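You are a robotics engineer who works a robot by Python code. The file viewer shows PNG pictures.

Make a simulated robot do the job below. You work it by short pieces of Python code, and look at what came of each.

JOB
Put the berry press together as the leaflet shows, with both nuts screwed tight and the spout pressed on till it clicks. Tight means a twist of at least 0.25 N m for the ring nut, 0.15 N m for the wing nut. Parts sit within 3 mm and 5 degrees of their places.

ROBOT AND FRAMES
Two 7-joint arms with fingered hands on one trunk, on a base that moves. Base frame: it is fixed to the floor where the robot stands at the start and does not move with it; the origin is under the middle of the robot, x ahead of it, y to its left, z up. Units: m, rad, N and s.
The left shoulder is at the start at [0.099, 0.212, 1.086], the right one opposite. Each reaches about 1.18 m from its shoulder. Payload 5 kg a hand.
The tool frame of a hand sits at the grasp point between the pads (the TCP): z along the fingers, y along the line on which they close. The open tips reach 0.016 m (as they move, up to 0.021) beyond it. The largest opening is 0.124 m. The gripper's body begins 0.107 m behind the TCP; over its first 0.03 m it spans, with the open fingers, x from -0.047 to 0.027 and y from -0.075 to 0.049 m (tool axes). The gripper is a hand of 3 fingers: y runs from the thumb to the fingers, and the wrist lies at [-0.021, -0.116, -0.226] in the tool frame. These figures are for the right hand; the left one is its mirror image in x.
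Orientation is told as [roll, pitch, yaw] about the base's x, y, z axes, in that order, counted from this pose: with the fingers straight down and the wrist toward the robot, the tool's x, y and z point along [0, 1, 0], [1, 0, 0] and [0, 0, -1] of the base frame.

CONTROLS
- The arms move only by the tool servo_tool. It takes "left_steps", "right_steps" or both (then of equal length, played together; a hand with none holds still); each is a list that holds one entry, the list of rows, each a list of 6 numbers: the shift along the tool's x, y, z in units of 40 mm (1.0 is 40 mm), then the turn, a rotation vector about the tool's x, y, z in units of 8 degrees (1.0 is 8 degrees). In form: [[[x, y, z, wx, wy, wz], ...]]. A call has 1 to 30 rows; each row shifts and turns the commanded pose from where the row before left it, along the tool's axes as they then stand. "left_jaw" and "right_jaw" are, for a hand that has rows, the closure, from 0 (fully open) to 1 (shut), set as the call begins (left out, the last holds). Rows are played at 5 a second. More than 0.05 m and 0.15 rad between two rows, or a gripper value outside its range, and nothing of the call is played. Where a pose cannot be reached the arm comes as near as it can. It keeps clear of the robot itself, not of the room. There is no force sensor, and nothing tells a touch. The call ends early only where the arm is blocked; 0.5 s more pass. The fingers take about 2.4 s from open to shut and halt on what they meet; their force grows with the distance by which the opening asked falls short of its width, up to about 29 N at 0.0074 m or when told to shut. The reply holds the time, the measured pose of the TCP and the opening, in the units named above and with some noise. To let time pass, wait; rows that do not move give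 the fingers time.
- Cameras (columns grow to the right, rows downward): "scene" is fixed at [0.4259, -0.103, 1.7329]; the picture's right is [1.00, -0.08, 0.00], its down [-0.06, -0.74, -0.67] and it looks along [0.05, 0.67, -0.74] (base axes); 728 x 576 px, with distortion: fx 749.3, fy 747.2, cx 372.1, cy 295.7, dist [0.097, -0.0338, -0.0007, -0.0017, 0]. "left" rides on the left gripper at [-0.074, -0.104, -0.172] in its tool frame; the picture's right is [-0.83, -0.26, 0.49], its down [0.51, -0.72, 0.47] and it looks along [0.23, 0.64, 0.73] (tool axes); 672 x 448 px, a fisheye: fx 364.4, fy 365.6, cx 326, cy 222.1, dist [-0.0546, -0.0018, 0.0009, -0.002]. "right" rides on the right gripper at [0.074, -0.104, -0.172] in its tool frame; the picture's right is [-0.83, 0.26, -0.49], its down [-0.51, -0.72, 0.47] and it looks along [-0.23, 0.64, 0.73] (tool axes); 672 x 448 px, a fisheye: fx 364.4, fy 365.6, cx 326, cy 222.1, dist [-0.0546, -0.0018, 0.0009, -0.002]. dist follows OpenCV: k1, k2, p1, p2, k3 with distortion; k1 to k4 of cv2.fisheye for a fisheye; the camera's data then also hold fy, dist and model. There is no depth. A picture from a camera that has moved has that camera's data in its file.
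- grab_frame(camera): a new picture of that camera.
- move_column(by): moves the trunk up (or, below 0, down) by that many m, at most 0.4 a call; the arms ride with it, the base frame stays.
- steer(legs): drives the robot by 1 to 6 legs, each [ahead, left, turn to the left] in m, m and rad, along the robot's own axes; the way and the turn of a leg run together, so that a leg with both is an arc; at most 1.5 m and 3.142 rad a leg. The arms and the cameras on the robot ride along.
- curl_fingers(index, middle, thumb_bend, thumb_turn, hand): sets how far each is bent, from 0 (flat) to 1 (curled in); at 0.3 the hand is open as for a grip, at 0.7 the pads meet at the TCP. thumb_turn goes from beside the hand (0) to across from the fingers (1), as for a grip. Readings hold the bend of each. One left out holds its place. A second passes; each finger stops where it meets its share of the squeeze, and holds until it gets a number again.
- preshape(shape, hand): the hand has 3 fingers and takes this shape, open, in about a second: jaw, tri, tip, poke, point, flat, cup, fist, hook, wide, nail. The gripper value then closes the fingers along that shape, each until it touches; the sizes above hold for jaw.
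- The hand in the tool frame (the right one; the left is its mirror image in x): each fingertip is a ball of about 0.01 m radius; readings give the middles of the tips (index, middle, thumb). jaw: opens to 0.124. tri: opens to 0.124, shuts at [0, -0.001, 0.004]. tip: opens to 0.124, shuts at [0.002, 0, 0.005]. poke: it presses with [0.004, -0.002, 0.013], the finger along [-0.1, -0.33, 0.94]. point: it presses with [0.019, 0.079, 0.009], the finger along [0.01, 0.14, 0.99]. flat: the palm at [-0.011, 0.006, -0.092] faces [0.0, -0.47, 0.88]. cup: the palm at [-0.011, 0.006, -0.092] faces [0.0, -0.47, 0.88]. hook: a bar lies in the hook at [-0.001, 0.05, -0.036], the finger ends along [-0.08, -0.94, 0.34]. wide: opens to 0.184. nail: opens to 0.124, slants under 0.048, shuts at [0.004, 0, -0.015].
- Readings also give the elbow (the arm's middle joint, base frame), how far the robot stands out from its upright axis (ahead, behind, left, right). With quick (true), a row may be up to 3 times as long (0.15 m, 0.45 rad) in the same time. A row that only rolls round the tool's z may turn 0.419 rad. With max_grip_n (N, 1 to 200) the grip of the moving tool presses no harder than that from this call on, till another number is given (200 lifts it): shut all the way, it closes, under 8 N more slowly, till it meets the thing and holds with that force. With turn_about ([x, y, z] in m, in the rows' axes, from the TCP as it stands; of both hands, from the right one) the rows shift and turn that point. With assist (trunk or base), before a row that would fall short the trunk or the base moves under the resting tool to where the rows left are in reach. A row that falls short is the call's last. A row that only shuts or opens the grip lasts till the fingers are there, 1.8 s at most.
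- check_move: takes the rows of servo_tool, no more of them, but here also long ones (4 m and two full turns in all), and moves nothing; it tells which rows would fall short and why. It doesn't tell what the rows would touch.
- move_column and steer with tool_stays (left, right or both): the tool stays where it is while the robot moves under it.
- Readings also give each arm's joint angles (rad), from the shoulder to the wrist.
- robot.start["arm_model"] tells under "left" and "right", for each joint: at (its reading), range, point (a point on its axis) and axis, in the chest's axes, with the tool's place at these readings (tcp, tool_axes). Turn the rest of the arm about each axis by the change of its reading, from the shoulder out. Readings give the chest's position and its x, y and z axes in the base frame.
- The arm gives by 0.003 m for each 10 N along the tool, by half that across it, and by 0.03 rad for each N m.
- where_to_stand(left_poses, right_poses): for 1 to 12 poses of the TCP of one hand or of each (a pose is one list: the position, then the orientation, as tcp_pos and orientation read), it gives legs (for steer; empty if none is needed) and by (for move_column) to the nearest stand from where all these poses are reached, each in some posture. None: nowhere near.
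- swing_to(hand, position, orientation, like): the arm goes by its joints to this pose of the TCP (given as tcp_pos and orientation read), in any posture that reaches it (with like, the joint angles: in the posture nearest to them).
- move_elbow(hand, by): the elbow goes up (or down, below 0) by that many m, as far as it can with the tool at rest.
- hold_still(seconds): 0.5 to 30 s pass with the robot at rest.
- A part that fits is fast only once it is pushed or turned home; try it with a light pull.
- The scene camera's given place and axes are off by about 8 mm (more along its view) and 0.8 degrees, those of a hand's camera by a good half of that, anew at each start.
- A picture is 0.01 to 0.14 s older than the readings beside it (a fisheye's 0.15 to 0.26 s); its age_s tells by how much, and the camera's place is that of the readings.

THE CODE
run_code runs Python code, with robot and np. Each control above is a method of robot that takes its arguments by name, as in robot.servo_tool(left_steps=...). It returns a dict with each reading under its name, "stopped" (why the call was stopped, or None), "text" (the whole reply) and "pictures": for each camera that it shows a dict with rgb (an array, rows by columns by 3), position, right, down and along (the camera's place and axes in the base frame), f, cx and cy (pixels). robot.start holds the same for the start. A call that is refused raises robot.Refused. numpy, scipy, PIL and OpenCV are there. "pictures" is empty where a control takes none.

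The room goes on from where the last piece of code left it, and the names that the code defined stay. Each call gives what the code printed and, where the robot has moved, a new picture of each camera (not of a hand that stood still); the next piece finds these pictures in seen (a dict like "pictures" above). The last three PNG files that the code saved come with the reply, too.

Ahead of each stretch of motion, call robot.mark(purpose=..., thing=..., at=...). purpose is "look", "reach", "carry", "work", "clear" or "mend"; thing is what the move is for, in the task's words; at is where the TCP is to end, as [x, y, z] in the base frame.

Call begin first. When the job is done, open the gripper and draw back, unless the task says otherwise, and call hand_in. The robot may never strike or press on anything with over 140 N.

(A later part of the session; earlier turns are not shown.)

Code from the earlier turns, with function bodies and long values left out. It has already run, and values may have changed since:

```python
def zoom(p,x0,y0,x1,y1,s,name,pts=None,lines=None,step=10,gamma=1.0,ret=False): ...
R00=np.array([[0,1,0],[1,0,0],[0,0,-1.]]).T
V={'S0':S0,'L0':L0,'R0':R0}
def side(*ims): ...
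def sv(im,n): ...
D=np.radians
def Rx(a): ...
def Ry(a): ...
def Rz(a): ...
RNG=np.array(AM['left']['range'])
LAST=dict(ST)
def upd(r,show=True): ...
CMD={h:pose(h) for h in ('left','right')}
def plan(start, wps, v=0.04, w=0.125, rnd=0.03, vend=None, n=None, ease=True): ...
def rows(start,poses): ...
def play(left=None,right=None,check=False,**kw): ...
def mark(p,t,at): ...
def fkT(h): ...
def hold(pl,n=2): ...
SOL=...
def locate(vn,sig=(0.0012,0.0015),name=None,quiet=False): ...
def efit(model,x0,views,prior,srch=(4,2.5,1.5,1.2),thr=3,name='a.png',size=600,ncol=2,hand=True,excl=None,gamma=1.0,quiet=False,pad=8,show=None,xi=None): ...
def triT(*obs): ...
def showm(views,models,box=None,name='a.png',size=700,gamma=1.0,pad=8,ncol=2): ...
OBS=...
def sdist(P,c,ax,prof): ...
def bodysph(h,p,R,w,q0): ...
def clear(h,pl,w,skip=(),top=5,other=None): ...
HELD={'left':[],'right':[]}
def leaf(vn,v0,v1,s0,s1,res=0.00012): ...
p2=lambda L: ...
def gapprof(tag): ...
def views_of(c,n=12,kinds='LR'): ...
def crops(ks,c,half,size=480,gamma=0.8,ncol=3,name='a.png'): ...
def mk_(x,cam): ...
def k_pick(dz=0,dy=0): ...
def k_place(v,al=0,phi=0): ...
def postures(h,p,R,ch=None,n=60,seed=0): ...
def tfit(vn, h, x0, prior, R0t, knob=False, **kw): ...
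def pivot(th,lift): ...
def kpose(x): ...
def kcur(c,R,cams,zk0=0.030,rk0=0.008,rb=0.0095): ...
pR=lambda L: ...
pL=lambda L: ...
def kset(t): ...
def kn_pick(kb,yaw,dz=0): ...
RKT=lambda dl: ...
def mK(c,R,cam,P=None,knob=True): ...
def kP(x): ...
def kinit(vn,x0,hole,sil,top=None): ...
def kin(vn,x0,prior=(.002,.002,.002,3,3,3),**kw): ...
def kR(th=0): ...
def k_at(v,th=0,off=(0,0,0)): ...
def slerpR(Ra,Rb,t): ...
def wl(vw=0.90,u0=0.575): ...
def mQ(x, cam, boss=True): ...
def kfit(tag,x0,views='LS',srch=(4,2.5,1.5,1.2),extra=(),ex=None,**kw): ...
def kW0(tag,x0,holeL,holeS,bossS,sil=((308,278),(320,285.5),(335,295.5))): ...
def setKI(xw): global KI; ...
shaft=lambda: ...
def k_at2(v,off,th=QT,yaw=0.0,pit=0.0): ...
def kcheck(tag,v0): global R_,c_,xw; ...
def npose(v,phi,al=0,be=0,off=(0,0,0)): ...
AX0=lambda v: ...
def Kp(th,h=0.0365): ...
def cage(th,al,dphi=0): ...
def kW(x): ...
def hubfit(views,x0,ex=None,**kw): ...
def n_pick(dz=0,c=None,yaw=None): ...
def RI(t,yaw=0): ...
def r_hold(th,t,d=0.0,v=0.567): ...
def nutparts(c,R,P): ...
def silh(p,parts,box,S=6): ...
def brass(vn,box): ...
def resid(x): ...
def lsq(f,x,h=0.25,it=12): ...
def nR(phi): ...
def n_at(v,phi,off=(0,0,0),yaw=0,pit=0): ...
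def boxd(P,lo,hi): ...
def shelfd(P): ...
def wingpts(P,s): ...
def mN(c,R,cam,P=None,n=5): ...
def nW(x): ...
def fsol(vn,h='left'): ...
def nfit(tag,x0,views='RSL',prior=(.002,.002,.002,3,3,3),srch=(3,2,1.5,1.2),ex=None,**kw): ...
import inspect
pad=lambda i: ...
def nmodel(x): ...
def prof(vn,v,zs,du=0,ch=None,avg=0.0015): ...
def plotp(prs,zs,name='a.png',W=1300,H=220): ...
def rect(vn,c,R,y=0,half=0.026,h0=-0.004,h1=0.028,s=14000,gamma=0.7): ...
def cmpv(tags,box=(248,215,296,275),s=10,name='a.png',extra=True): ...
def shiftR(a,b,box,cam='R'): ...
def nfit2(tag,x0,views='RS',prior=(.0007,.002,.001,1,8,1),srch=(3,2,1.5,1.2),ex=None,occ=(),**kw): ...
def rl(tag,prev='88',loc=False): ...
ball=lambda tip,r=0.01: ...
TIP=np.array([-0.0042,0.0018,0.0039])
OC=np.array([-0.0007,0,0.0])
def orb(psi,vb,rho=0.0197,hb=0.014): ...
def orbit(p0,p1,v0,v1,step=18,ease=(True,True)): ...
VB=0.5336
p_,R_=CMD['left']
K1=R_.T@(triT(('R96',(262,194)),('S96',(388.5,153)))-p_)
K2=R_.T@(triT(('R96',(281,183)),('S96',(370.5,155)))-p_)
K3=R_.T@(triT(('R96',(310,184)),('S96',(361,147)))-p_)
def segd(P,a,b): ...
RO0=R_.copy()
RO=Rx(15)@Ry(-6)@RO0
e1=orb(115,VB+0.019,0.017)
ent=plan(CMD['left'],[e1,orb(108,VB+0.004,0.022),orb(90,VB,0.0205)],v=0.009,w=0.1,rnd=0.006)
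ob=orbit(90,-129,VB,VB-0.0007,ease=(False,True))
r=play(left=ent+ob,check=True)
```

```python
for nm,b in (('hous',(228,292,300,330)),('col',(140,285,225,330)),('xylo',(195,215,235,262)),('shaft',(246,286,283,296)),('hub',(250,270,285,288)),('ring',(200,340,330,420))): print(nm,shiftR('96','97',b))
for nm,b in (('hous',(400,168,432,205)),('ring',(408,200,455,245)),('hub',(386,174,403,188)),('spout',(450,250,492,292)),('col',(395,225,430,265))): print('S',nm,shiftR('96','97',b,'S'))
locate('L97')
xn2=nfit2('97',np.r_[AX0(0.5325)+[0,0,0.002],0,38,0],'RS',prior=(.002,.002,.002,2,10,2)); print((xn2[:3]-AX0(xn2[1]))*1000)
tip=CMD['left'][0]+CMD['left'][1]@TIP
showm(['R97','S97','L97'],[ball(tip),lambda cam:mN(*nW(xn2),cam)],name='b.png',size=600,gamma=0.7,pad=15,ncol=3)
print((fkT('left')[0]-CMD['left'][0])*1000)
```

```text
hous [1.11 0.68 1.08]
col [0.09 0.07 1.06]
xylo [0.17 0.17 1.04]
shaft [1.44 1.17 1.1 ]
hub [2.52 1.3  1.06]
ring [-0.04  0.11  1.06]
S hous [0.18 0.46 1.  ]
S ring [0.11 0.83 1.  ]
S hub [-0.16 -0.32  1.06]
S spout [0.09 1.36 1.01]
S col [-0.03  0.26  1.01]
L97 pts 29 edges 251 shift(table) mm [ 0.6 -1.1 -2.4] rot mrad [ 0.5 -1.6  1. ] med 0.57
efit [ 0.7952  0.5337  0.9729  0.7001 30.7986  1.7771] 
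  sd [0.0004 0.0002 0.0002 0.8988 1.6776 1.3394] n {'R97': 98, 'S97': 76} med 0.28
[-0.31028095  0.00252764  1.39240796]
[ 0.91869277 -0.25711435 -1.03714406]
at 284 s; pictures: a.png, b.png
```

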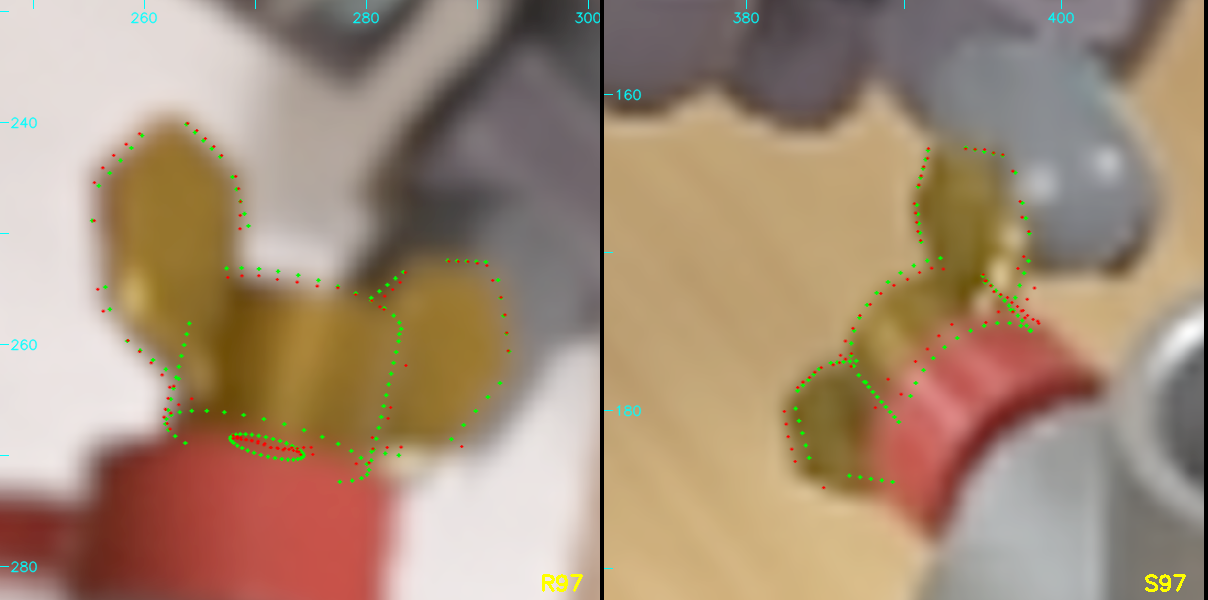

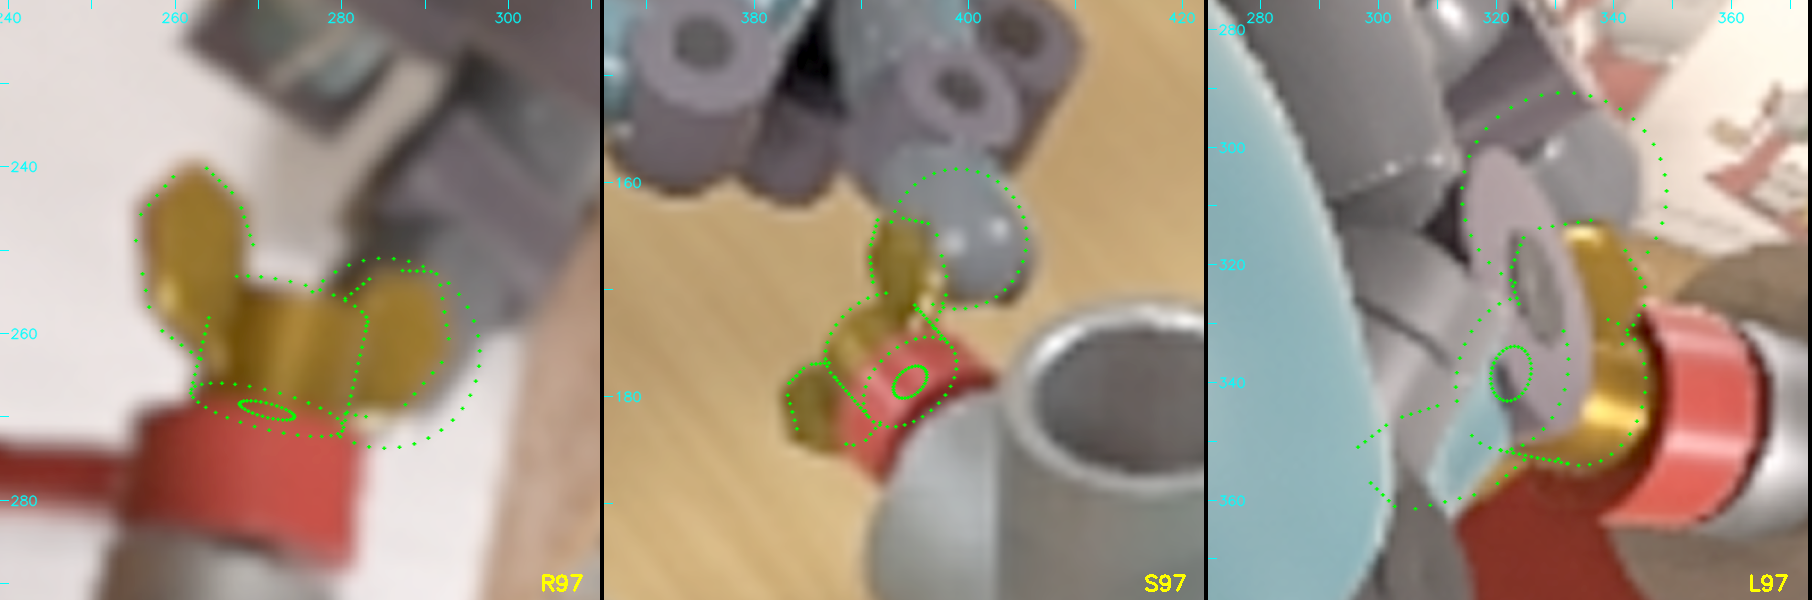

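```python
def orb(psi,vb,rho=0.0182,hb=0.0135): return (AX0(vb+hb)+OC+rho*np.array([-np.sin(D(psi)),0,-np.cos(D(psi))])-RO@TIP,RO)
ob=orbit(-129,-489,VB-0.0007,VB-0.0017)
mark('work','wing nut',ob[-1][0])
play(left=hold(ob,1))
rl('98'); print(LAST['left_fingertips'])
sv(side(zoom(V['R98'],140,130,360,320,4,0,ret=True,gamma=0.8),zoom(V['S98'],340,125,435,220,8,0,ret=True,gamma=0.8)),'b.png')
cmpv(['96','97','98'],box=(240,230,300,300),s=10)
for nm,b in (('hous',(228,292,300,330)),('hub',(250,272,285,288)),('wing',(252,236,270,260))): print(nm,shiftR('97','98',b))
print('S spout',shiftR('96','98',(450,250,492,292),'S'))
```

```text
left t= 289.2 p [0.8066 0.5495 0.9789] rpy [-74.03  11.46   5.53] w 0.0002 q [ 1.02  1.   -0.61  1.52  2.07 -0.68  0.5 ] elb [0.25 0.85 1.05]
   err mm [ 0.4 -0.6 -1.5] deg [0.05 0.24 0.24]
[[-0.004, 0.003, 0.0042], [0.0131, -0.0038, -0.0574], [-0.008, -0.0043, -0.0504]]
hous [-0.06 -0.06  1.01]
hub [-0.45  0.31  1.03]
wing [-0.94  0.83  1.03]
S spout [0.04 1.41 1.01]
at 289 s; pictures: scene, b.png, a.png
```

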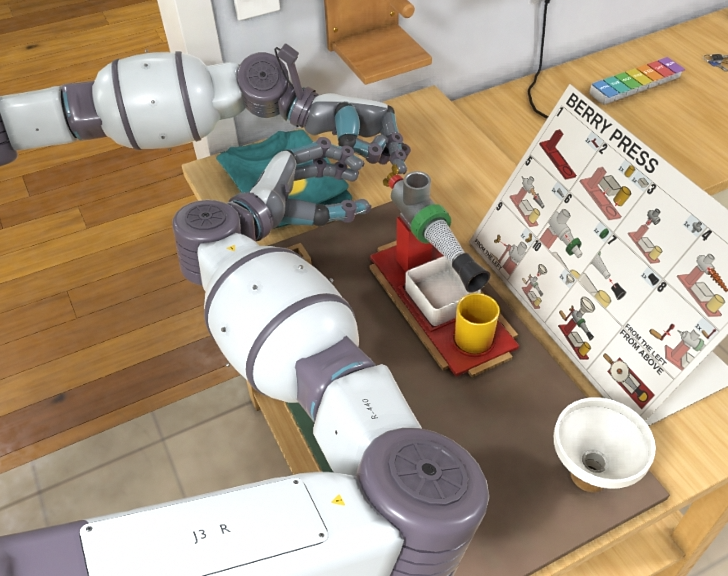

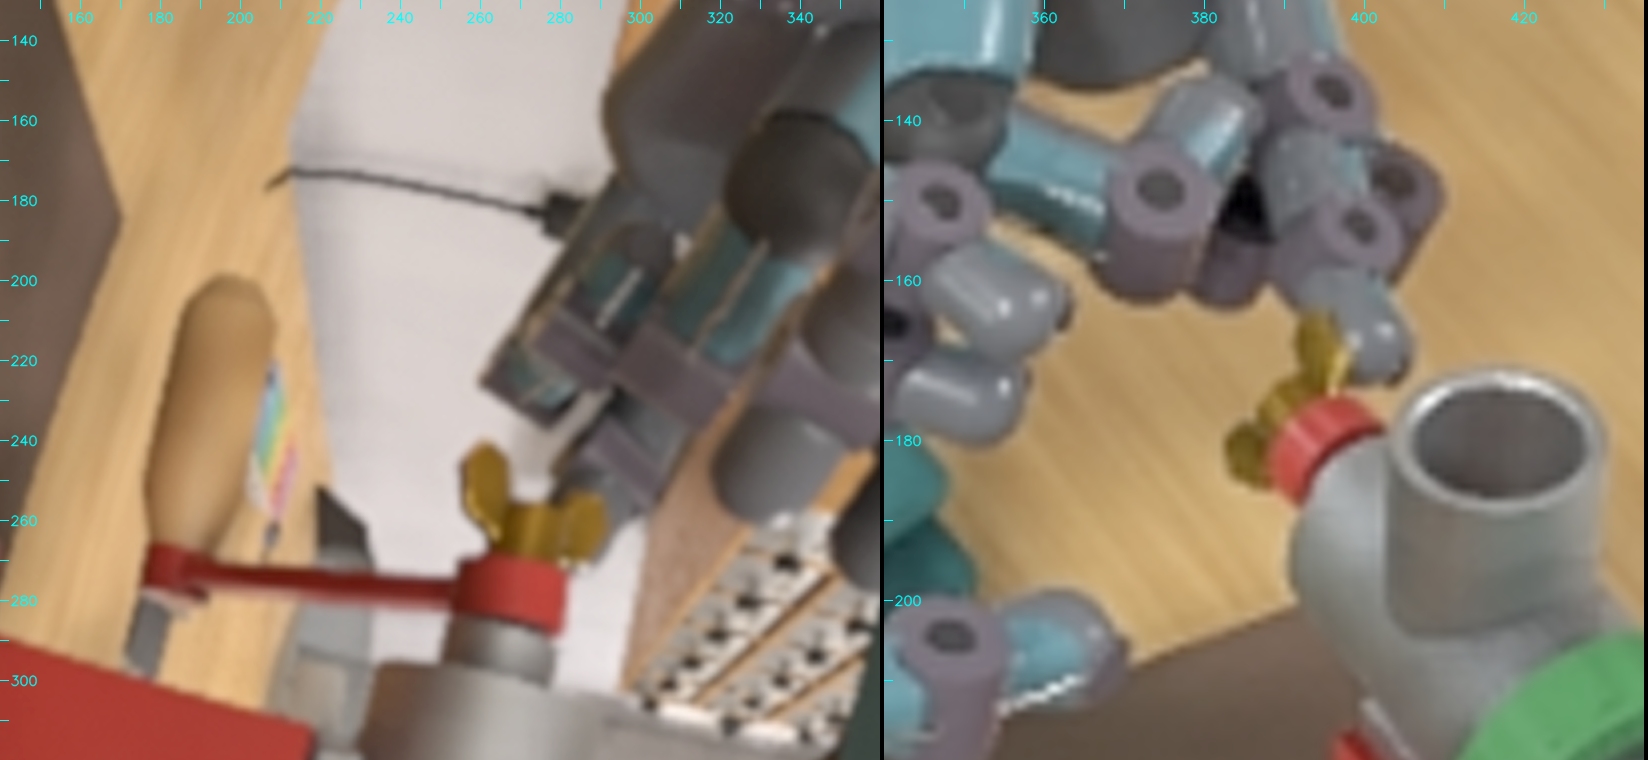

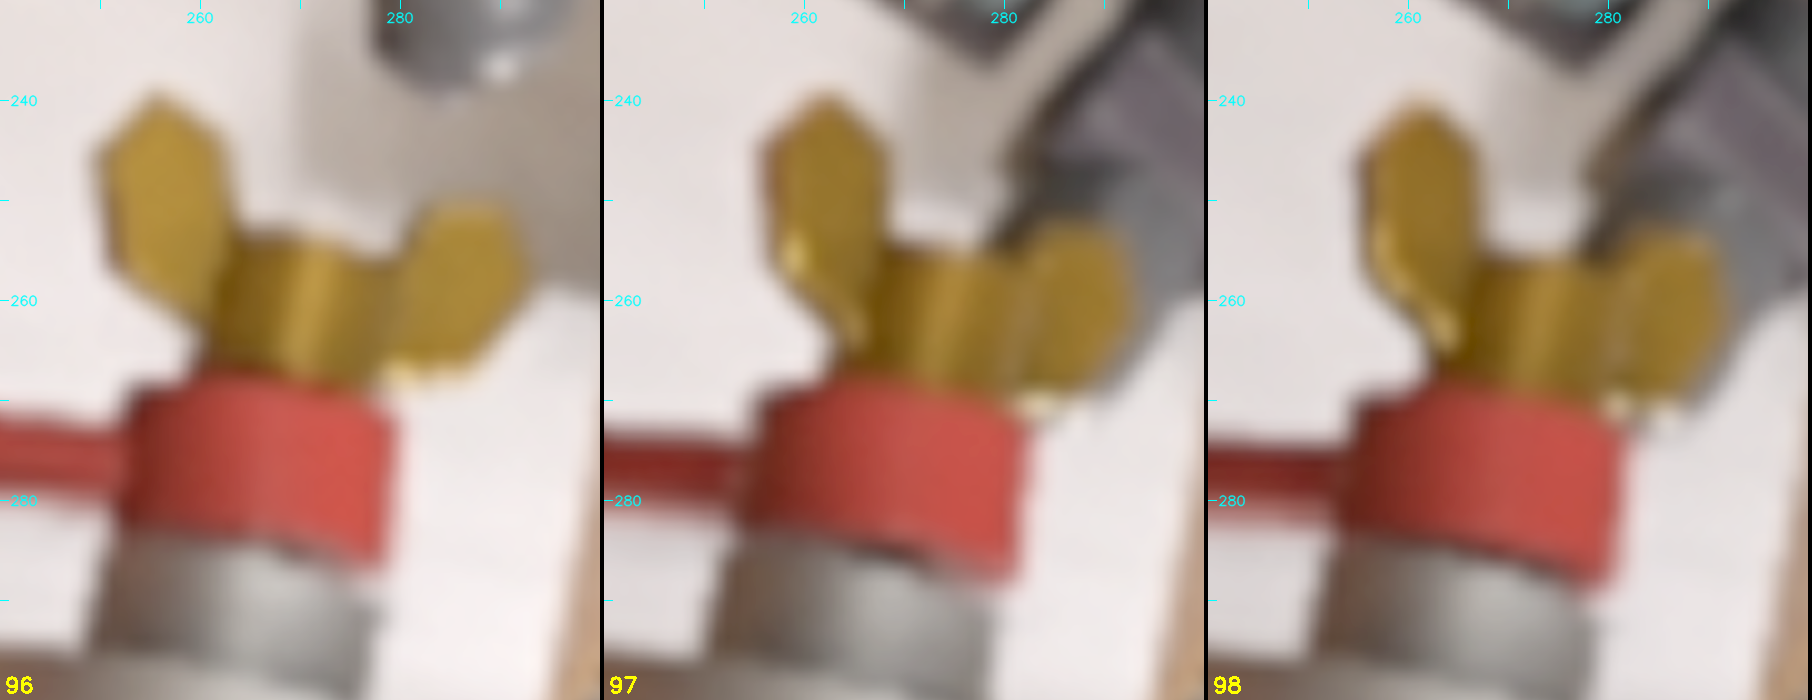

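```python
def armend(im):
    im=im.astype(float)[250:286,150:256]; m=(im[:,:,0]>2.0*im[:,:,1])&(im[:,:,0]>2.0*im[:,:,2])&(im[:,:,0]>60)
    c=np.where(m.sum(0)>=3)[0]; return 150+c[0] if len(c) else 256
print([armend(V['R'+t]['rgb']) for t in ('92','93','96','97','98')])
PS=-489; VB=0.5323; OC=np.array([-0.0007,0,0.0012]); log=[]
for i,dp in enumerate((480,120,120,120,120,120,120)):
    ob=orbit(PS,PS-dp,VB,VB-dp/360*0.001,step=22)
    mark('work','wing nut',ob[-1][0])
    for j in range(0,len(ob),30):
        r=upd(robot.servo_tool(left_steps=[rows(CMD['left'],ob[j:j+30])])); CMD['left']=ob[j:j+30][-1]
    PS-=dp; VB-=dp/360*0.001
    im=robot.grab_frame(camera='right')['pictures']['right']['rgb']; log.append(im); e=armend(im); print(PS,round(VB,4),e,r['stopped'],LAST['left_fingertips'][0])
    if e>187 or r['stopped']: break
rl('99')
sv(np.vstack([side(*[zoom(dict(V['R98'],rgb=im),160,190,310,310,3,0,ret=True,gamma=0.8) for im in (log+[log[-1]*0]*8)[k:k+4]]) for k in (0,4)]),'b.png')
cmpv(['98','99'],box=(240,230,300,300),s=10)
```

```text
[np.int64(157), np.int64(171), np.int64(158), np.int64(174), np.int64(176)]
-969 0.531 176 None [-0.005, -0.0011, 0.0032]
-1089 0.5306 176 None [-0.0033, 0.0013, 0.0034]
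-1209 0.5303 178 None [-0.0033, 0.0013, 0.0034]
-1329 0.53 175 None [-0.0056, -0.0067, 0.0003]
-1449 0.5296 209 None [-0.0052, -0.004, 0.0013]
at 302 s; pictures: scene, left, b.png, a.png
```

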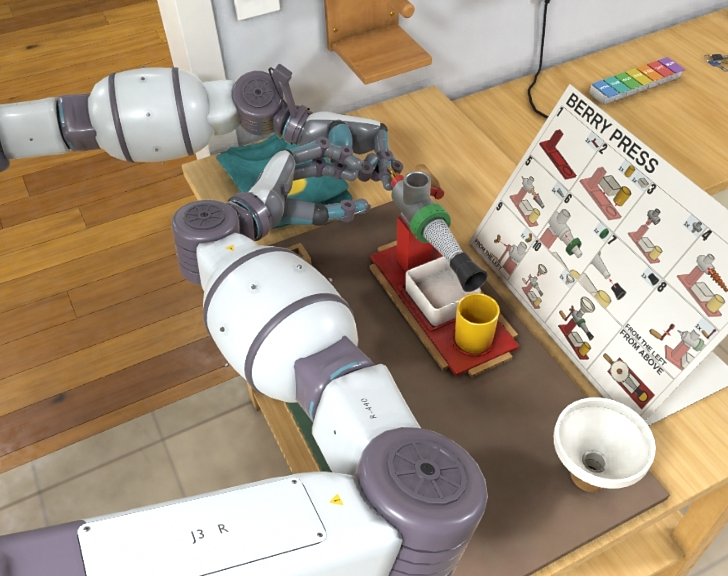

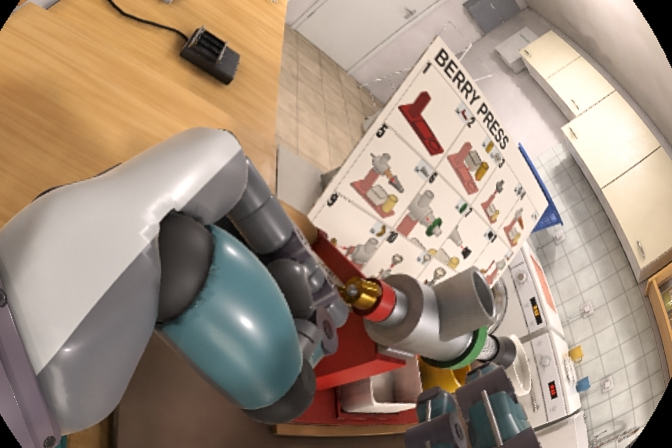

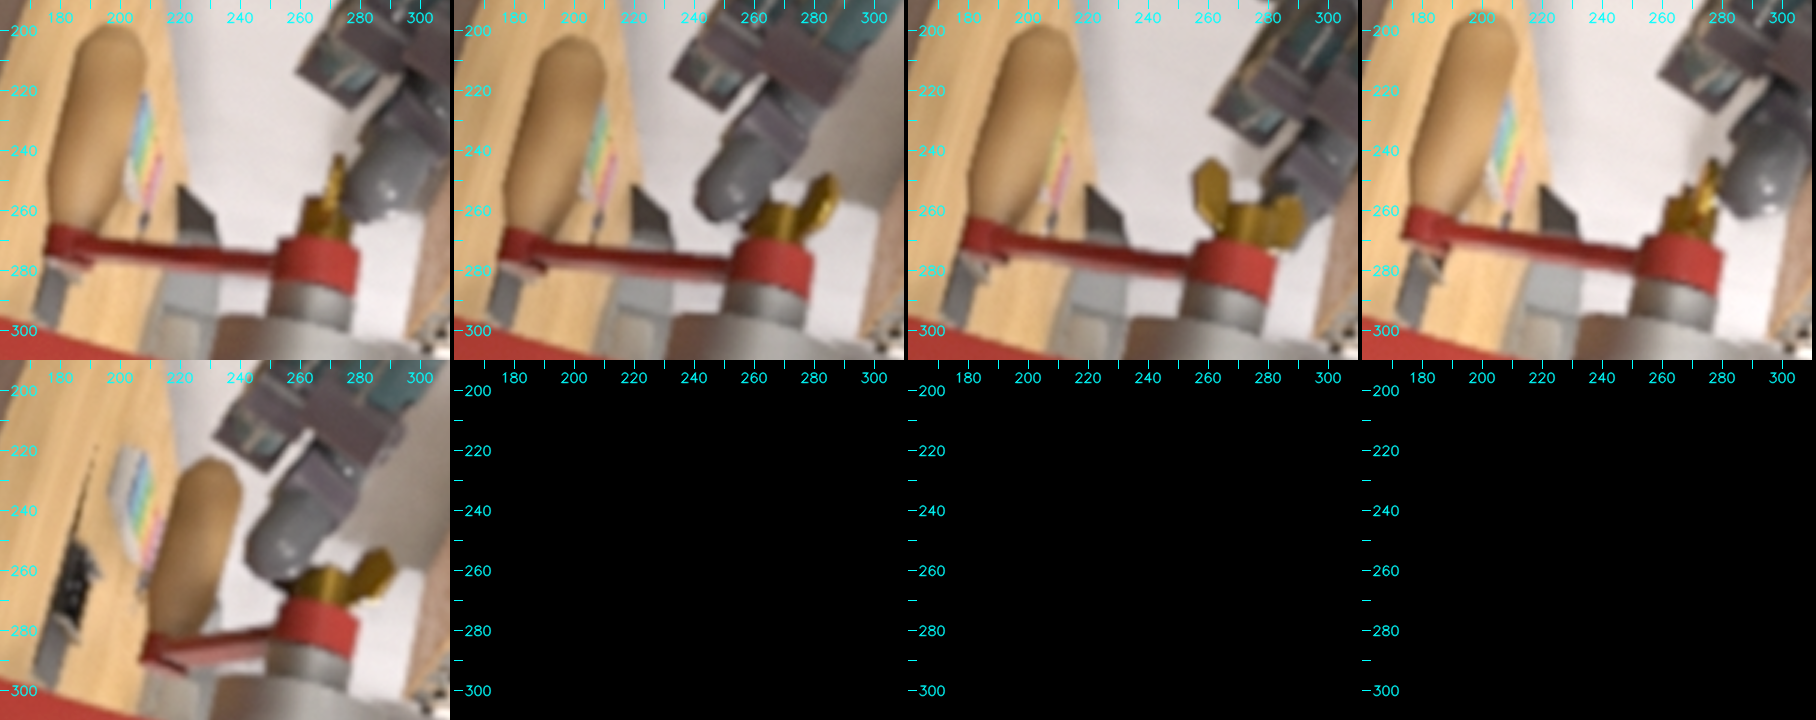

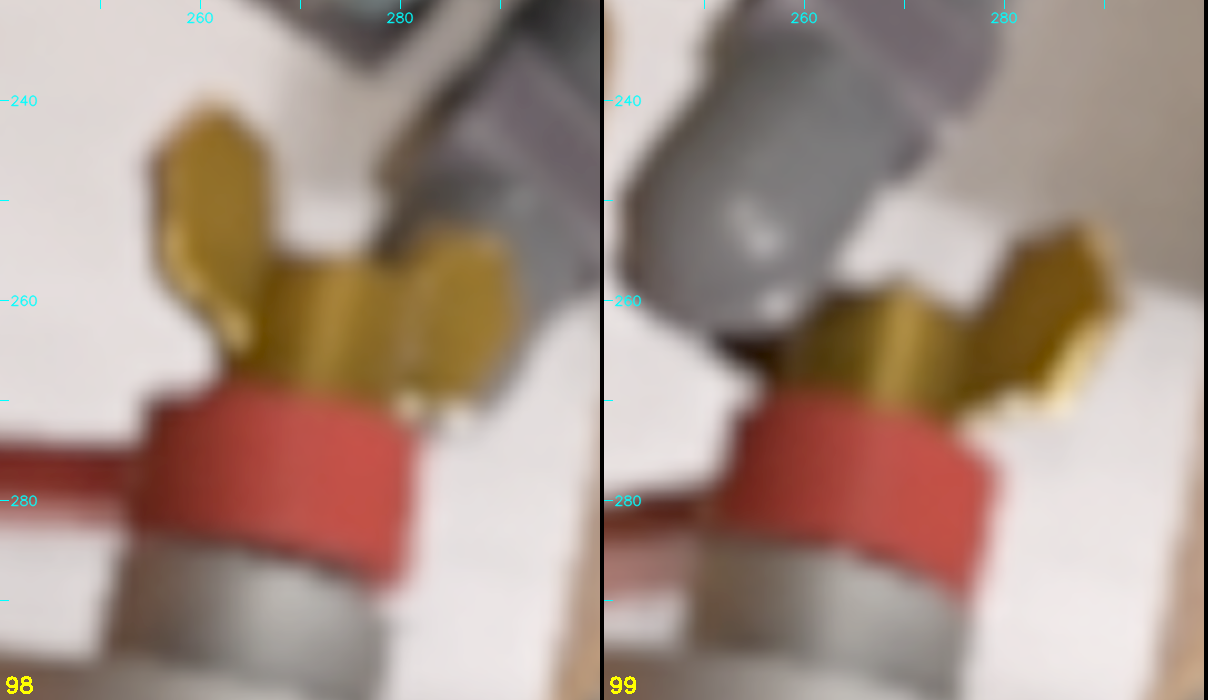

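```python
locate('L99')
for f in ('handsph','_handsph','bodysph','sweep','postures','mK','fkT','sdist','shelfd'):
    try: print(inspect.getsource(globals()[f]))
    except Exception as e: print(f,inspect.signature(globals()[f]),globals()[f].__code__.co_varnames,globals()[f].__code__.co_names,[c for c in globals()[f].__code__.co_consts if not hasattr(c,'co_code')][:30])
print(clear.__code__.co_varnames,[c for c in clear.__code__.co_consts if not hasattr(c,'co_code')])
xk=efit(lambda x,cam:(lambda cs:(cs[0],cs[1]+[SOL['hous'],SOL['neck'],SOL['col']]))(mK(*kW(x),cam)),np.r_[AX0(0.5165),0,150,0],['R99','S99','L99'],[.001,.002,.001,3,10,3],hand=False,size=600,ncol=3,gamma=0.7,excl={'L99':[(0,0,305,448)]})
print(xk,SOL['crank'],SOL['carm'],SOL['hub'])
```

```text
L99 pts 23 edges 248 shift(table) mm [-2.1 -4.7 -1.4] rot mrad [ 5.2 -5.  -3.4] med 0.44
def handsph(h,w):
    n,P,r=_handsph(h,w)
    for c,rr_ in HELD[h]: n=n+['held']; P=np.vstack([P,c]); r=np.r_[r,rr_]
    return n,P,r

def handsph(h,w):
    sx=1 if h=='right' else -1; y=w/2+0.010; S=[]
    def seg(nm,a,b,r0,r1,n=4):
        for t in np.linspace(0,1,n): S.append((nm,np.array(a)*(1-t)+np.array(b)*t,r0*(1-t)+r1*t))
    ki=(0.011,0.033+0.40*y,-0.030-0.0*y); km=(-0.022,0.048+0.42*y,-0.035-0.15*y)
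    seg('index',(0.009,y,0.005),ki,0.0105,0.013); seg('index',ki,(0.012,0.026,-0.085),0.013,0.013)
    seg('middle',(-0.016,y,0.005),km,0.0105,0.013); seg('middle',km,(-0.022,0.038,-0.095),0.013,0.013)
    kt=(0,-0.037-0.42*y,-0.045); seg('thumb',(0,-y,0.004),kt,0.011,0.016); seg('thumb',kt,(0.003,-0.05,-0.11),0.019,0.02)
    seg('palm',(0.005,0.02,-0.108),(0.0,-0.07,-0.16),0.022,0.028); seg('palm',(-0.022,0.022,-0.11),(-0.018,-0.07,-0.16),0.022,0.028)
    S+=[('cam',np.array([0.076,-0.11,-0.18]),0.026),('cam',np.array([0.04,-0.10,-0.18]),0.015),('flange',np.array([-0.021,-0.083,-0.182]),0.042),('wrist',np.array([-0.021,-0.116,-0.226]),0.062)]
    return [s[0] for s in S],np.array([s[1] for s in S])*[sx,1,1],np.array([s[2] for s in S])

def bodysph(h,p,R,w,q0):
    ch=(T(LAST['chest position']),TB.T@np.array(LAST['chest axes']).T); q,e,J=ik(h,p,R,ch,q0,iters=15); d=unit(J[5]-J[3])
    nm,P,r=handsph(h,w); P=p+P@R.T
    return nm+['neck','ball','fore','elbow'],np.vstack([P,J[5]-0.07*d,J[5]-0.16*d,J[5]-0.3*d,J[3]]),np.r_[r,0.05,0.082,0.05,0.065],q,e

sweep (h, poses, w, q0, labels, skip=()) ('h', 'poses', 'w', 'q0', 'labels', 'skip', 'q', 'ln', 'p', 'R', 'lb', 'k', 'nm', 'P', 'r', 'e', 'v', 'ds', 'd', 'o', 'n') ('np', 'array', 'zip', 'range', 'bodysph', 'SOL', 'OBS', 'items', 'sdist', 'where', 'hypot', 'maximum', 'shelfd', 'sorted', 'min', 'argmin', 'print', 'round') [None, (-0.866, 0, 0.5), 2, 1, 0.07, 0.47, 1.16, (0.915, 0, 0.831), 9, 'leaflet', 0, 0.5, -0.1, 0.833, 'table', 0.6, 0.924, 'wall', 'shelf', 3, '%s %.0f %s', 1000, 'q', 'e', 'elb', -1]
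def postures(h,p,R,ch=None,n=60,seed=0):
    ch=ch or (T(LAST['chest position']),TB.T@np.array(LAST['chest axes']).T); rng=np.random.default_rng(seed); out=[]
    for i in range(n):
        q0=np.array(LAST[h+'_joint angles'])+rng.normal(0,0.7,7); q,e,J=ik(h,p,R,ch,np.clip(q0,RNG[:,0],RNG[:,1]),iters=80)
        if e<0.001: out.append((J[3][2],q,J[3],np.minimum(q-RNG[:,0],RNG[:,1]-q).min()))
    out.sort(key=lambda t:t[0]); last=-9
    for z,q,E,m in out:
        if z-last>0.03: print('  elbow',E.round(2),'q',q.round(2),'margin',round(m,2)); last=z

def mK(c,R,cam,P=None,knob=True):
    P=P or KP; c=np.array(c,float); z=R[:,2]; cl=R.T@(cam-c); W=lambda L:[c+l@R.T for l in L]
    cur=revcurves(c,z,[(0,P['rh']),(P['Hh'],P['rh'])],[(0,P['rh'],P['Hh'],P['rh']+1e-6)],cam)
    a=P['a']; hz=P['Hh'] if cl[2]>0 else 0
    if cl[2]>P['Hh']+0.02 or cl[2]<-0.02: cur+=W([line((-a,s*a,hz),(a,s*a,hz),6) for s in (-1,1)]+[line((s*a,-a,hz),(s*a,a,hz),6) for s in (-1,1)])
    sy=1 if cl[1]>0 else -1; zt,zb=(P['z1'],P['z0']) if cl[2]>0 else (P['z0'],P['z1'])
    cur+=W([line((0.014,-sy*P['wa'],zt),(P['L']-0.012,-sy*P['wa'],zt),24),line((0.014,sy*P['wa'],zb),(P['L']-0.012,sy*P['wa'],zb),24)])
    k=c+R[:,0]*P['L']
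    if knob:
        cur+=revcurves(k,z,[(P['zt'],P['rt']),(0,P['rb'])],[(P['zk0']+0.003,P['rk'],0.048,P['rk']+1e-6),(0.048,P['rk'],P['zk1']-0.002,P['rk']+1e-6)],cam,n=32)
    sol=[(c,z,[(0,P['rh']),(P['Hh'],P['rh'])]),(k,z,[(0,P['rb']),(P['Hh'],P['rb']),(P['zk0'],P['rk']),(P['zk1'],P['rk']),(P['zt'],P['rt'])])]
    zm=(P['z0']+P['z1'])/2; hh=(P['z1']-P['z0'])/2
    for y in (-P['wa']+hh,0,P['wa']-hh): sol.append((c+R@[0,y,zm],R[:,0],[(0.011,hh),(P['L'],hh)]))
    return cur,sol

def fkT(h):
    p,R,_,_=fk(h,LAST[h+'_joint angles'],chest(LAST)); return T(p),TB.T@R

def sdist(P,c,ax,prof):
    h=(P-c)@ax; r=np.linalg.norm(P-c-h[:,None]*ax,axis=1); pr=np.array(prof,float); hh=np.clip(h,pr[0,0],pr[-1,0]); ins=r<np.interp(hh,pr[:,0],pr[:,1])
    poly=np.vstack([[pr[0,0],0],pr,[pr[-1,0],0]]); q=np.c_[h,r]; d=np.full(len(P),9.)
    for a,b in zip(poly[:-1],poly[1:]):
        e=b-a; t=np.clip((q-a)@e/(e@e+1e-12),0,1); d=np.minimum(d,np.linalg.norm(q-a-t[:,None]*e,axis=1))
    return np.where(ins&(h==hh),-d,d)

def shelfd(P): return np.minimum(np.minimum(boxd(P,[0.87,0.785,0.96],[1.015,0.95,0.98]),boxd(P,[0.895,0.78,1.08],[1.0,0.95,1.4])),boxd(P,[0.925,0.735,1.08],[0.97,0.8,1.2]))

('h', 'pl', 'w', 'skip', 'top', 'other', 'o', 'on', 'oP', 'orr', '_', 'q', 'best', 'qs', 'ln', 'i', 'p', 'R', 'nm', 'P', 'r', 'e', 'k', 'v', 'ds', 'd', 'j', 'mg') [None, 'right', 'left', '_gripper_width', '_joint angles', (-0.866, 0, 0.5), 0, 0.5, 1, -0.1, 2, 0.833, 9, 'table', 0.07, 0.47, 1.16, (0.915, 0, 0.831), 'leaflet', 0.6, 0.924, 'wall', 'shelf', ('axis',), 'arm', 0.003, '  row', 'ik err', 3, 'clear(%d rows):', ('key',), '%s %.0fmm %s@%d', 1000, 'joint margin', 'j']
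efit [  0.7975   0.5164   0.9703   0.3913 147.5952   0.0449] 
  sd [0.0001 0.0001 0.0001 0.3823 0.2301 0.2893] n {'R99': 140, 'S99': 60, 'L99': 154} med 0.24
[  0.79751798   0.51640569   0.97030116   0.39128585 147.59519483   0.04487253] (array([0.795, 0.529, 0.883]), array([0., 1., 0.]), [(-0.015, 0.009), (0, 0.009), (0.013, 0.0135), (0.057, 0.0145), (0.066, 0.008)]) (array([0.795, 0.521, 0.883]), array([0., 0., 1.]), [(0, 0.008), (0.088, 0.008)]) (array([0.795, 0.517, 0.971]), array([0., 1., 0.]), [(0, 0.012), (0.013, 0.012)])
at 302 s; pictures: a.png
```

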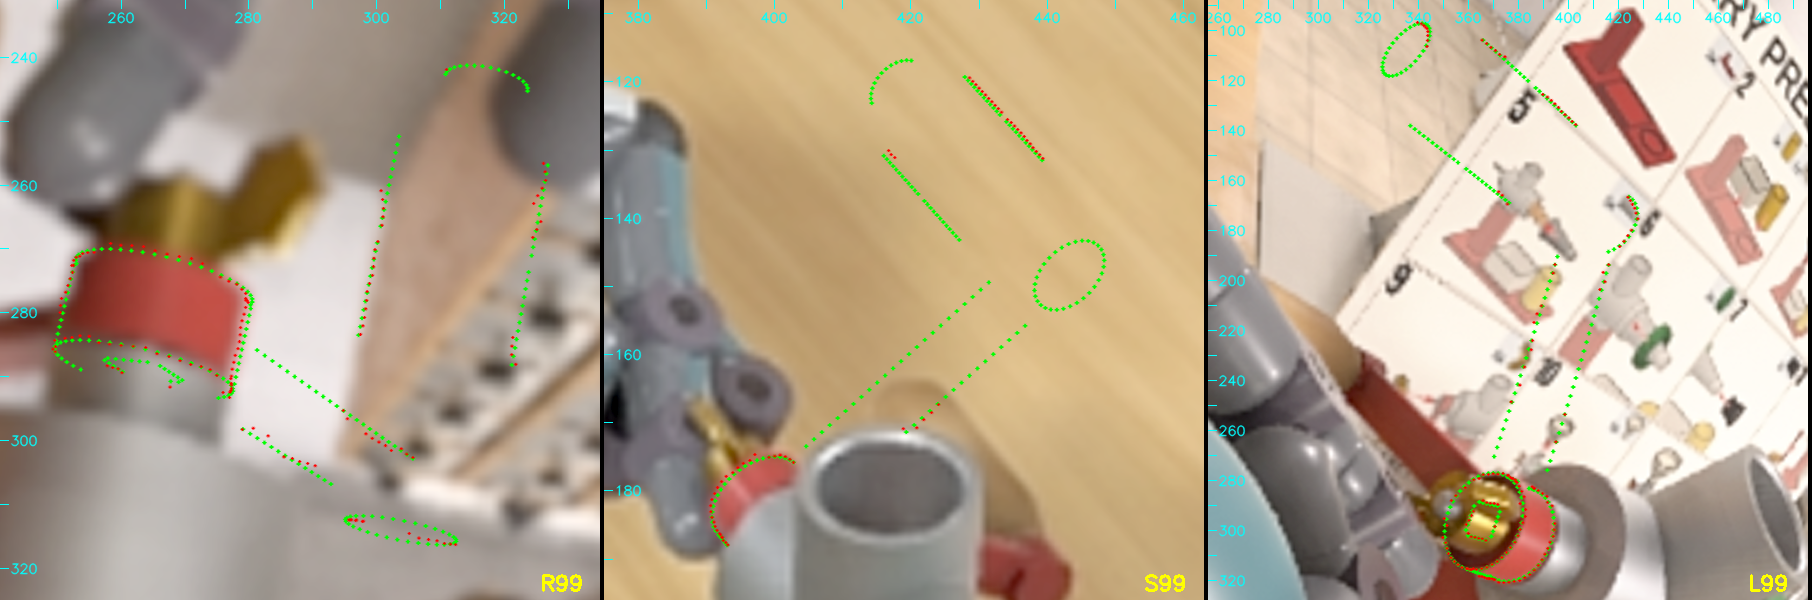

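```python
xk=efit(lambda x,cam:(lambda cs:(cs[0],cs[1]+[SOL['hous'],SOL['neck'],SOL['col']]))(mK(*kW(x),cam)),np.r_[0.7970,0.5164,0.9703,0,-150,0],['R99','S99','L99'],[.001,.002,.001,3,10,3],hand=False,size=600,ncol=3,gamma=0.7,excl={'L99':[(0,0,305,448)]},srch=(5,3,2,1.5,1.2))
tip=CMD['left'][0]+CMD['left'][1]@np.array(LAST['left_fingertips'][0])
xn=nfit2('99',np.r_[0.797,0.529,0.9703,0,-41,0],'RSL',prior=(.001,.002,.001,2,12,2),occ=[(tip,np.array([0,1.,0]),[(-0.008,0.005),(-0.003,0.009),(0.04,0.012)])],name='b.png',ex={'L99':[(0,0,350,448)]})
```

```text
efit [   0.7973    0.5161    0.9701    0.2285 -145.9469   -1.609 ] 
  sd [0.0001 0.0001 0.0001 0.2569 0.1503 0.2255] n {'R99': 187, 'S99': 91, 'L99': 159} med 0.3
efit [  0.7971   0.5292   0.9706   0.2089 -37.3627  -1.7741] 
  sd [0.0002 0.0002 0.0003 1.3014 1.985  1.2631] n {'R99': 29, 'S99': 28, 'L99': 62} med 0.33
at 302 s; pictures: a.png, b.png
```

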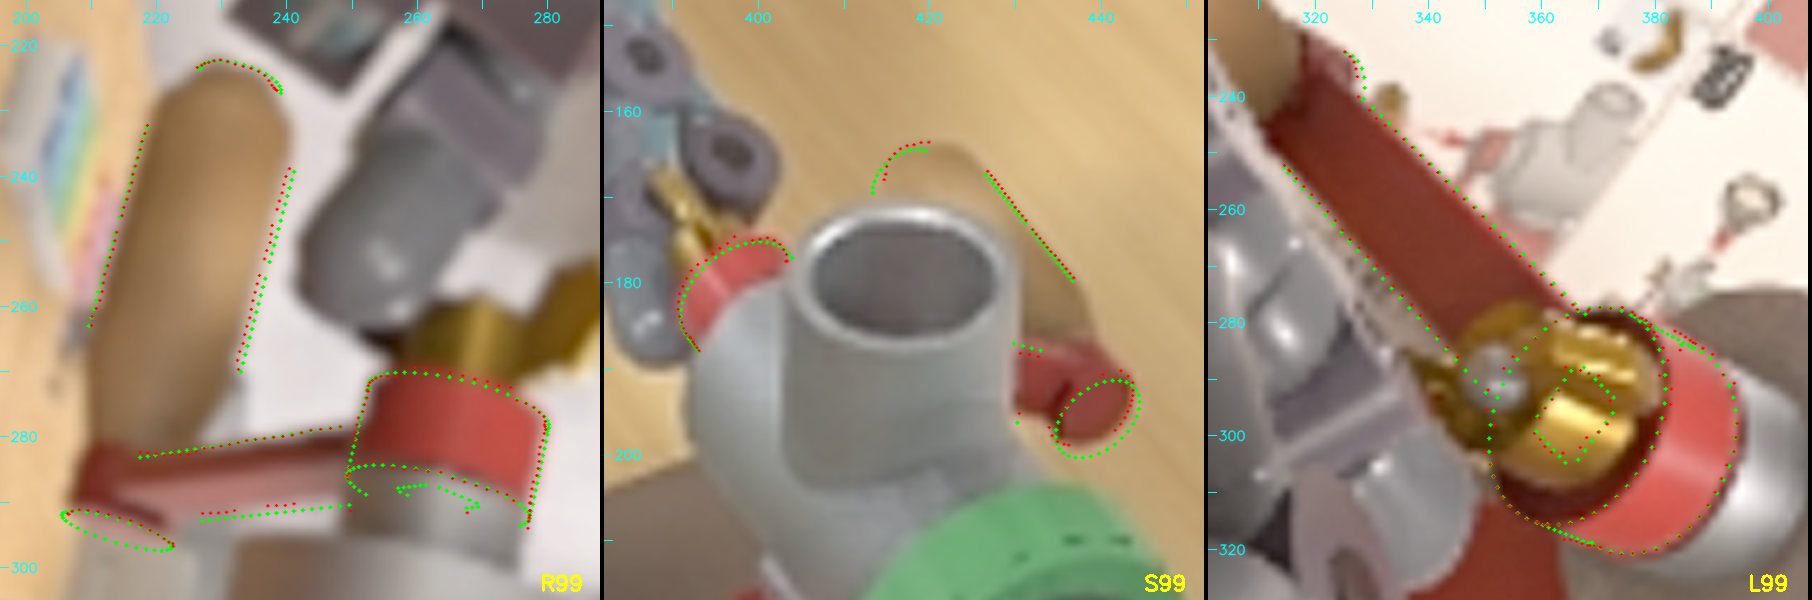

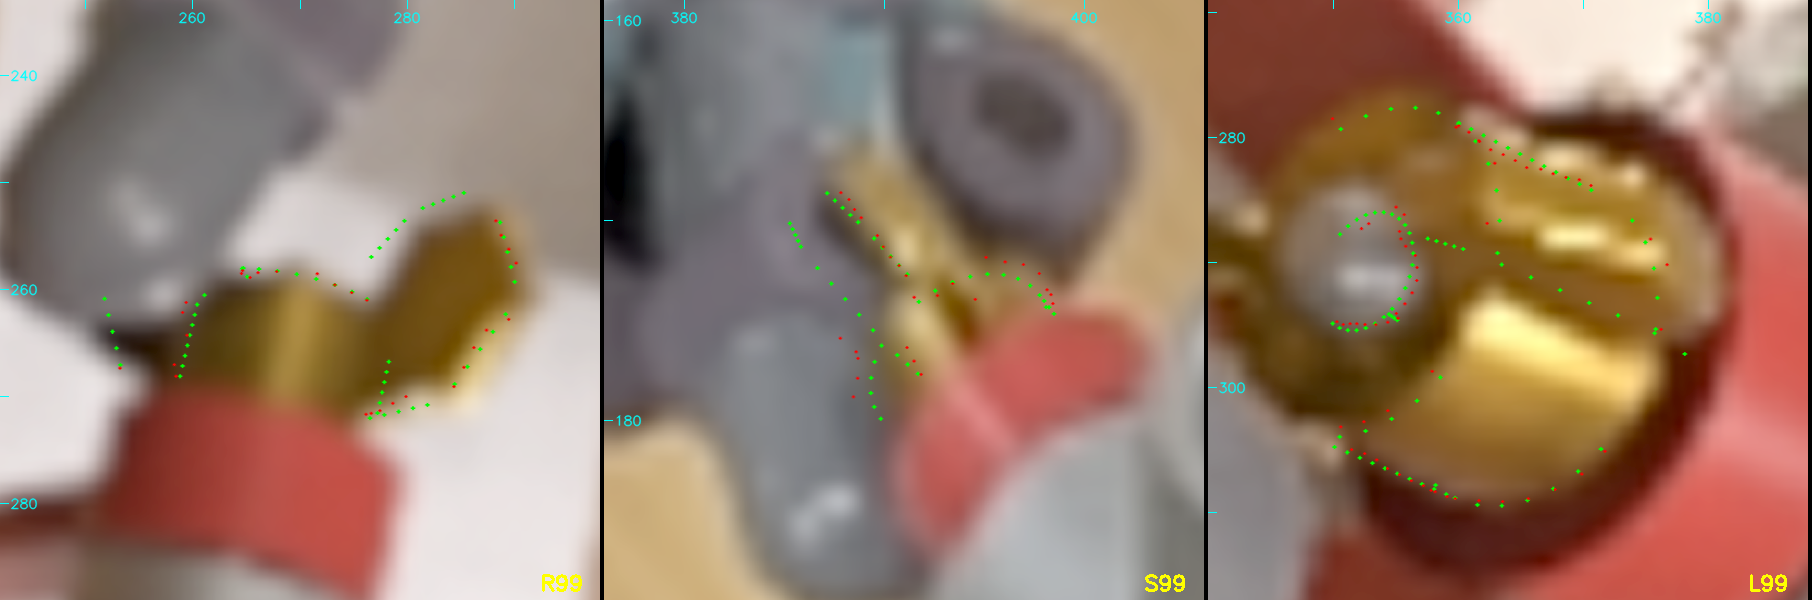

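```python
GB=np.array([-0.0042,0.0,0.0138]); NC=np.array([0.0,0,0.0005]); VB=0.5287
def l_grip(phi,dv=0.0):
    R=Rz(-0.5)@Ry(phi)@Rx(-90)@R00; return (AX0(VB+dv)+NC-R@GB,R)
print(np.round(l_grip(30)[1]-n_at(0.53,30)[1],2))
def crank_at(th):
    d=np.array([-np.cos(D(th)),0,-np.sin(D(th))]); k=AX0(0.529)+0.085*d
    SOL['crank']=(k,np.array([0,1.,0]),[(-0.013,0.009),(0,0.009),(0.013,0.013),(0.057,0.013),(0.066,0.008)]); SOL['carm']=(AX0(0.522),d,[(0,0.007),(0.088,0.007)])
def hh(lp,lw,rp,rw):
    _,_=0,0; a,P,r,_,_=bodysph('left',*lp,lw,np.array(LAST['left_joint angles'])); b,Q,s,_,_=bodysph('right',*rp,rw,np.array(LAST['right_joint angles']))
    d=np.linalg.norm(P[:,None]-Q[None],axis=2)-r[:,None]-s[None]; i,j=np.unravel_index(d.argmin(),d.shape); return '%s-%s %.0f'%(a[i],b[j],d.min()*1000)
print(HELD)
for th,t in ((58,10),(55,5),(50,5),(45,0),(30,0),(15,-5)):
    crank_at(th); rp=r_hold(th,t)
    print(th,t,[hh(l_grip(f),0.016,rp,0.025) for f in (70,45,20,-5)],'open',hh(l_grip(150-th-25),0.016,rp,0.05))
    pl=plan(CMD['right'],[r_hold(th,t,0.05),rp]); clear('right',pl,0.045,skip=('crank',))
crank_at(90)
print('full open',hh(l_grip(30,0.035),0.124,CMD['right'],0.045)); clear('left',[l_grip(30,0.035)],0.124)
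```

```text
[[ 0.    0.   -0.04]
 [-0.   -0.05 -0.  ]
 [-0.    0.    0.02]]
{'left': [], 'right': []}
58 10 ['middle-thumb 8', 'middle-thumb 27', 'thumb-thumb 18', 'thumb-thumb 7'] open middle-thumb 9
clear(17 rows): ['table -1mm middle@16', 'block3 -0mm middle@14', 'block1 1mm index@14', 'block2 5mm middle@14', 'arm 8mm thumb@16'] joint margin 0.12 j 2
55 5 ['middle-thumb 14', 'middle-thumb 31', 'thumb-thumb 24', 'thumb-thumb 11'] open middle-thumb 13
clear(17 rows): ['block3 -5mm index@13', 'block1 -5mm index@13', 'table -3mm middle@16', 'block2 -0mm palm@15', 'block0 1mm palm@15'] joint margin 0.11 j 2
50 5 ['middle-thumb 20', 'middle-thumb 36', 'thumb-thumb 25', 'thumb-thumb 10'] open middle-thumb 16
clear(17 rows): ['block3 -5mm index@14', 'block1 -5mm index@14', 'block2 1mm middle@14', 'table 2mm middle@16', 'block0 3mm index@14'] joint margin 0.12 j 2
45 0 ['middle-thumb 27', 'middle-thumb 42', 'thumb-thumb 26', 'thumb-thumb 11'] open middle-thumb 22
clear(17 rows): ['block3 -9mm index@14', 'block1 -9mm index@14', 'block2 -2mm index@14', 'block0 -2mm index@14', 'table 3mm middle@15'] joint margin 0.11 j 2
30 0 ['middle-middle 42', 'thumb-thumb 36', 'thumb-thumb 19', 'thumb-thumb 8'] open middle-middle 24
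clear(17 rows): ['block3 1mm middle@14', 'block1 2mm index@14', 'block2 4mm middle@14', 'arm 8mm thumb@16', 'block0 10mm index@14'] joint margin 0.11 j 2
15 -5 ['middle-index 46', 'thumb-thumb 31', 'thumb-thumb 17', 'thumb-thumb 15'] open middle-middle 12
clear(17 rows): ['block3 4mm middle@14', 'block2 10mm middle@14', 'block1 15mm index@14', 'carm 16mm index@5', 'arm 17mm thumb@16'] joint margin 0.11 j 2
full open thumb-index 13
clear(1 rows): ['arm 14mm thumb@0', 'crank 37mm middle@0', 'wall 46mm ball@0', 'carm 55mm middle@0', 'shirt20 58mm palm@0'] joint margin 0.58 j 5
at 302 s; pictures: none, as the robot has not moved
```

```python
def dists(h,p,R,w,skip=()):
    nm,P,r,q,e=bodysph(h,p,R,w,np.array(LAST[h+'_joint angles']))
    for _ in range(3): nm,P,r,q,e=bodysph(h,p,R,w,q)
    o={}
    for k,v in list(SOL.items())+list(OBS.items()):
        if k in skip: continue
        d=sdist(P,*v)-r; o[k]=(d.min(),nm[d.argmin()])
    d=np.where(P[:,0]>0.5,P[:,2]-0.835,9)-r; o['table']=(d.min(),nm[d.argmin()])
    s=sorted(o.items(),key=lambda t:t[1][0])[:3]
    return ' '.join('%s/%s %.0f'%(k,v[1],v[0]*1000) for k,v in s)+' | m %.2f e %.4f'%(np.minimum(q-RNG[:,0],RNG[:,1]-q).min(),e)
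for th in (62,55,45,35):
    crank_at(th)
    for t in (12,18,24):
        rp=r_hold(th,t,0,0.565); f0=26+90-th
        print(th,t,'|',dists('right',*rp,0.04,('crank',)),'| back',dists('right',*r_hold(th,t,0.028,0.565),0.04,('crank',)),'| hands open',hh(l_grip(f0),0.016,rp,0.04),[hh(l_grip(f),0.016,rp,0.025) for f in (40,20,-5)])
crank_at(90)
```

```text
62 12 | table/middle -3 block3/palm 7 block1/palm 7 | m 0.09 e 0.0000 | back block3/middle -1 table/middle 3 block1/index 4 | m 0.10 e 0.0000 | hands open middle-thumb 13 ['middle-thumb 25', 'thumb-thumb 15', 'thumb-thumb 5']
62 18 | table/middle 3 block3/middle 13 block1/palm 19 | m 0.10 e 0.0000 | back block3/middle 6 table/middle 11 block1/index 13 | m 0.11 e 0.0000 | hands open middle-thumb 10 ['thumb-thumb 22', 'thumb-thumb 9', 'thumb-thumb -0']
62 24 | table/middle 9 block3/middle 19 carm/thumb 23 | m 0.09 e 0.0000 | back block3/middle 9 block1/index 20 table/middle 20 | m 0.11 e 0.0000 | hands open middle-thumb 8 ['thumb-thumb 16', 'thumb-thumb 4', 'thumb-thumb -5']
55 12 | table/middle 2 block3/middle 6 block1/palm 12 | m 0.10 e 0.0000 | back block3/middle -1 block1/index 6 table/middle 8 | m 0.10 e 0.0000 | hands open middle-thumb 16 ['thumb-thumb 30', 'thumb-thumb 18', 'thumb-thumb 8']
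55 18 | table/middle 8 block3/middle 12 block1/index 22 | m 0.10 e 0.0000 | back block3/middle 3 block1/index 12 block2/middle 14 | m 0.11 e 0.0000 | hands open middle-thumb 13 ['thumb-thumb 24', 'thumb-thumb 12', 'thumb-thumb 4']
55 24 | table/middle 14 block3/middle 17 carm/thumb 23 | m 0.10 e 0.0000 | back block3/middle 9 block1/index 18 block2/middle 21 | m 0.12 e 0.0000 | hands open middle-thumb 10 ['thumb-thumb 18', 'thumb-thumb 6', 'thumb-thumb 0']
45 12 | block3/middle 7 table/middle 12 block1/index 16 | m 0.10 e 0.0000 | back block3/middle -1 block1/index 7 block2/middle 9 | m 0.11 e 0.0000 | hands open middle-thumb 20 ['thumb-thumb 34', 'thumb-thumb 21', 'thumb-thumb 9']
45 18 | block3/middle 13 table/middle 18 block1/index 22 | m 0.11 e 0.0000 | back block3/middle 4 block1/index 13 block2/middle 14 | m 0.12 e 0.0000 | hands open middle-thumb 17 ['thumb-thumb 28', 'thumb-thumb 17', 'thumb-thumb 6']
45 24 | block3/middle 15 carm/thumb 24 table/middle 24 | m 0.11 e 0.0000 | back block3/middle 7 block1/index 17 block2/middle 21 | m 0.12 e 0.0000 | hands open middle-thumb 14 ['thumb-thumb 21', 'thumb-thumb 11', 'thumb-thumb 4']
35 12 | block3/middle 11 block2/middle 21 block1/index 22 | m 0.11 e 0.0000 | back block3/middle 2 block2/middle 12 block1/index 12 | m 0.12 e 0.0000 | hands open middle-thumb 25 ['thumb-thumb 32', 'thumb-thumb 19', 'thumb-thumb 8']
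35 18 | block3/middle 13 block1/middle 24 carm/thumb 26 | m 0.12 e 0.0000 | back block3/middle 6 block1/index 17 block2/middle 17 | m 0.12 e 0.0000 | hands open middle-thumb 22 ['thumb-thumb 30', 'thumb-thumb 17', 'thumb-thumb 7']
35 24 | block3/middle 16 carm/thumb 25 block1/middle 27 | m 0.12 e 0.0000 | back block3/middle 14 block2/middle 21 block1/index 23 | m 0.13 e 0.0000 | hands open middle-thumb 19 ['thumb-thumb 25', 'thumb-thumb 15', 'thumb-thumb 6']
at 302 s; pictures: none, as the robot has not moved
```

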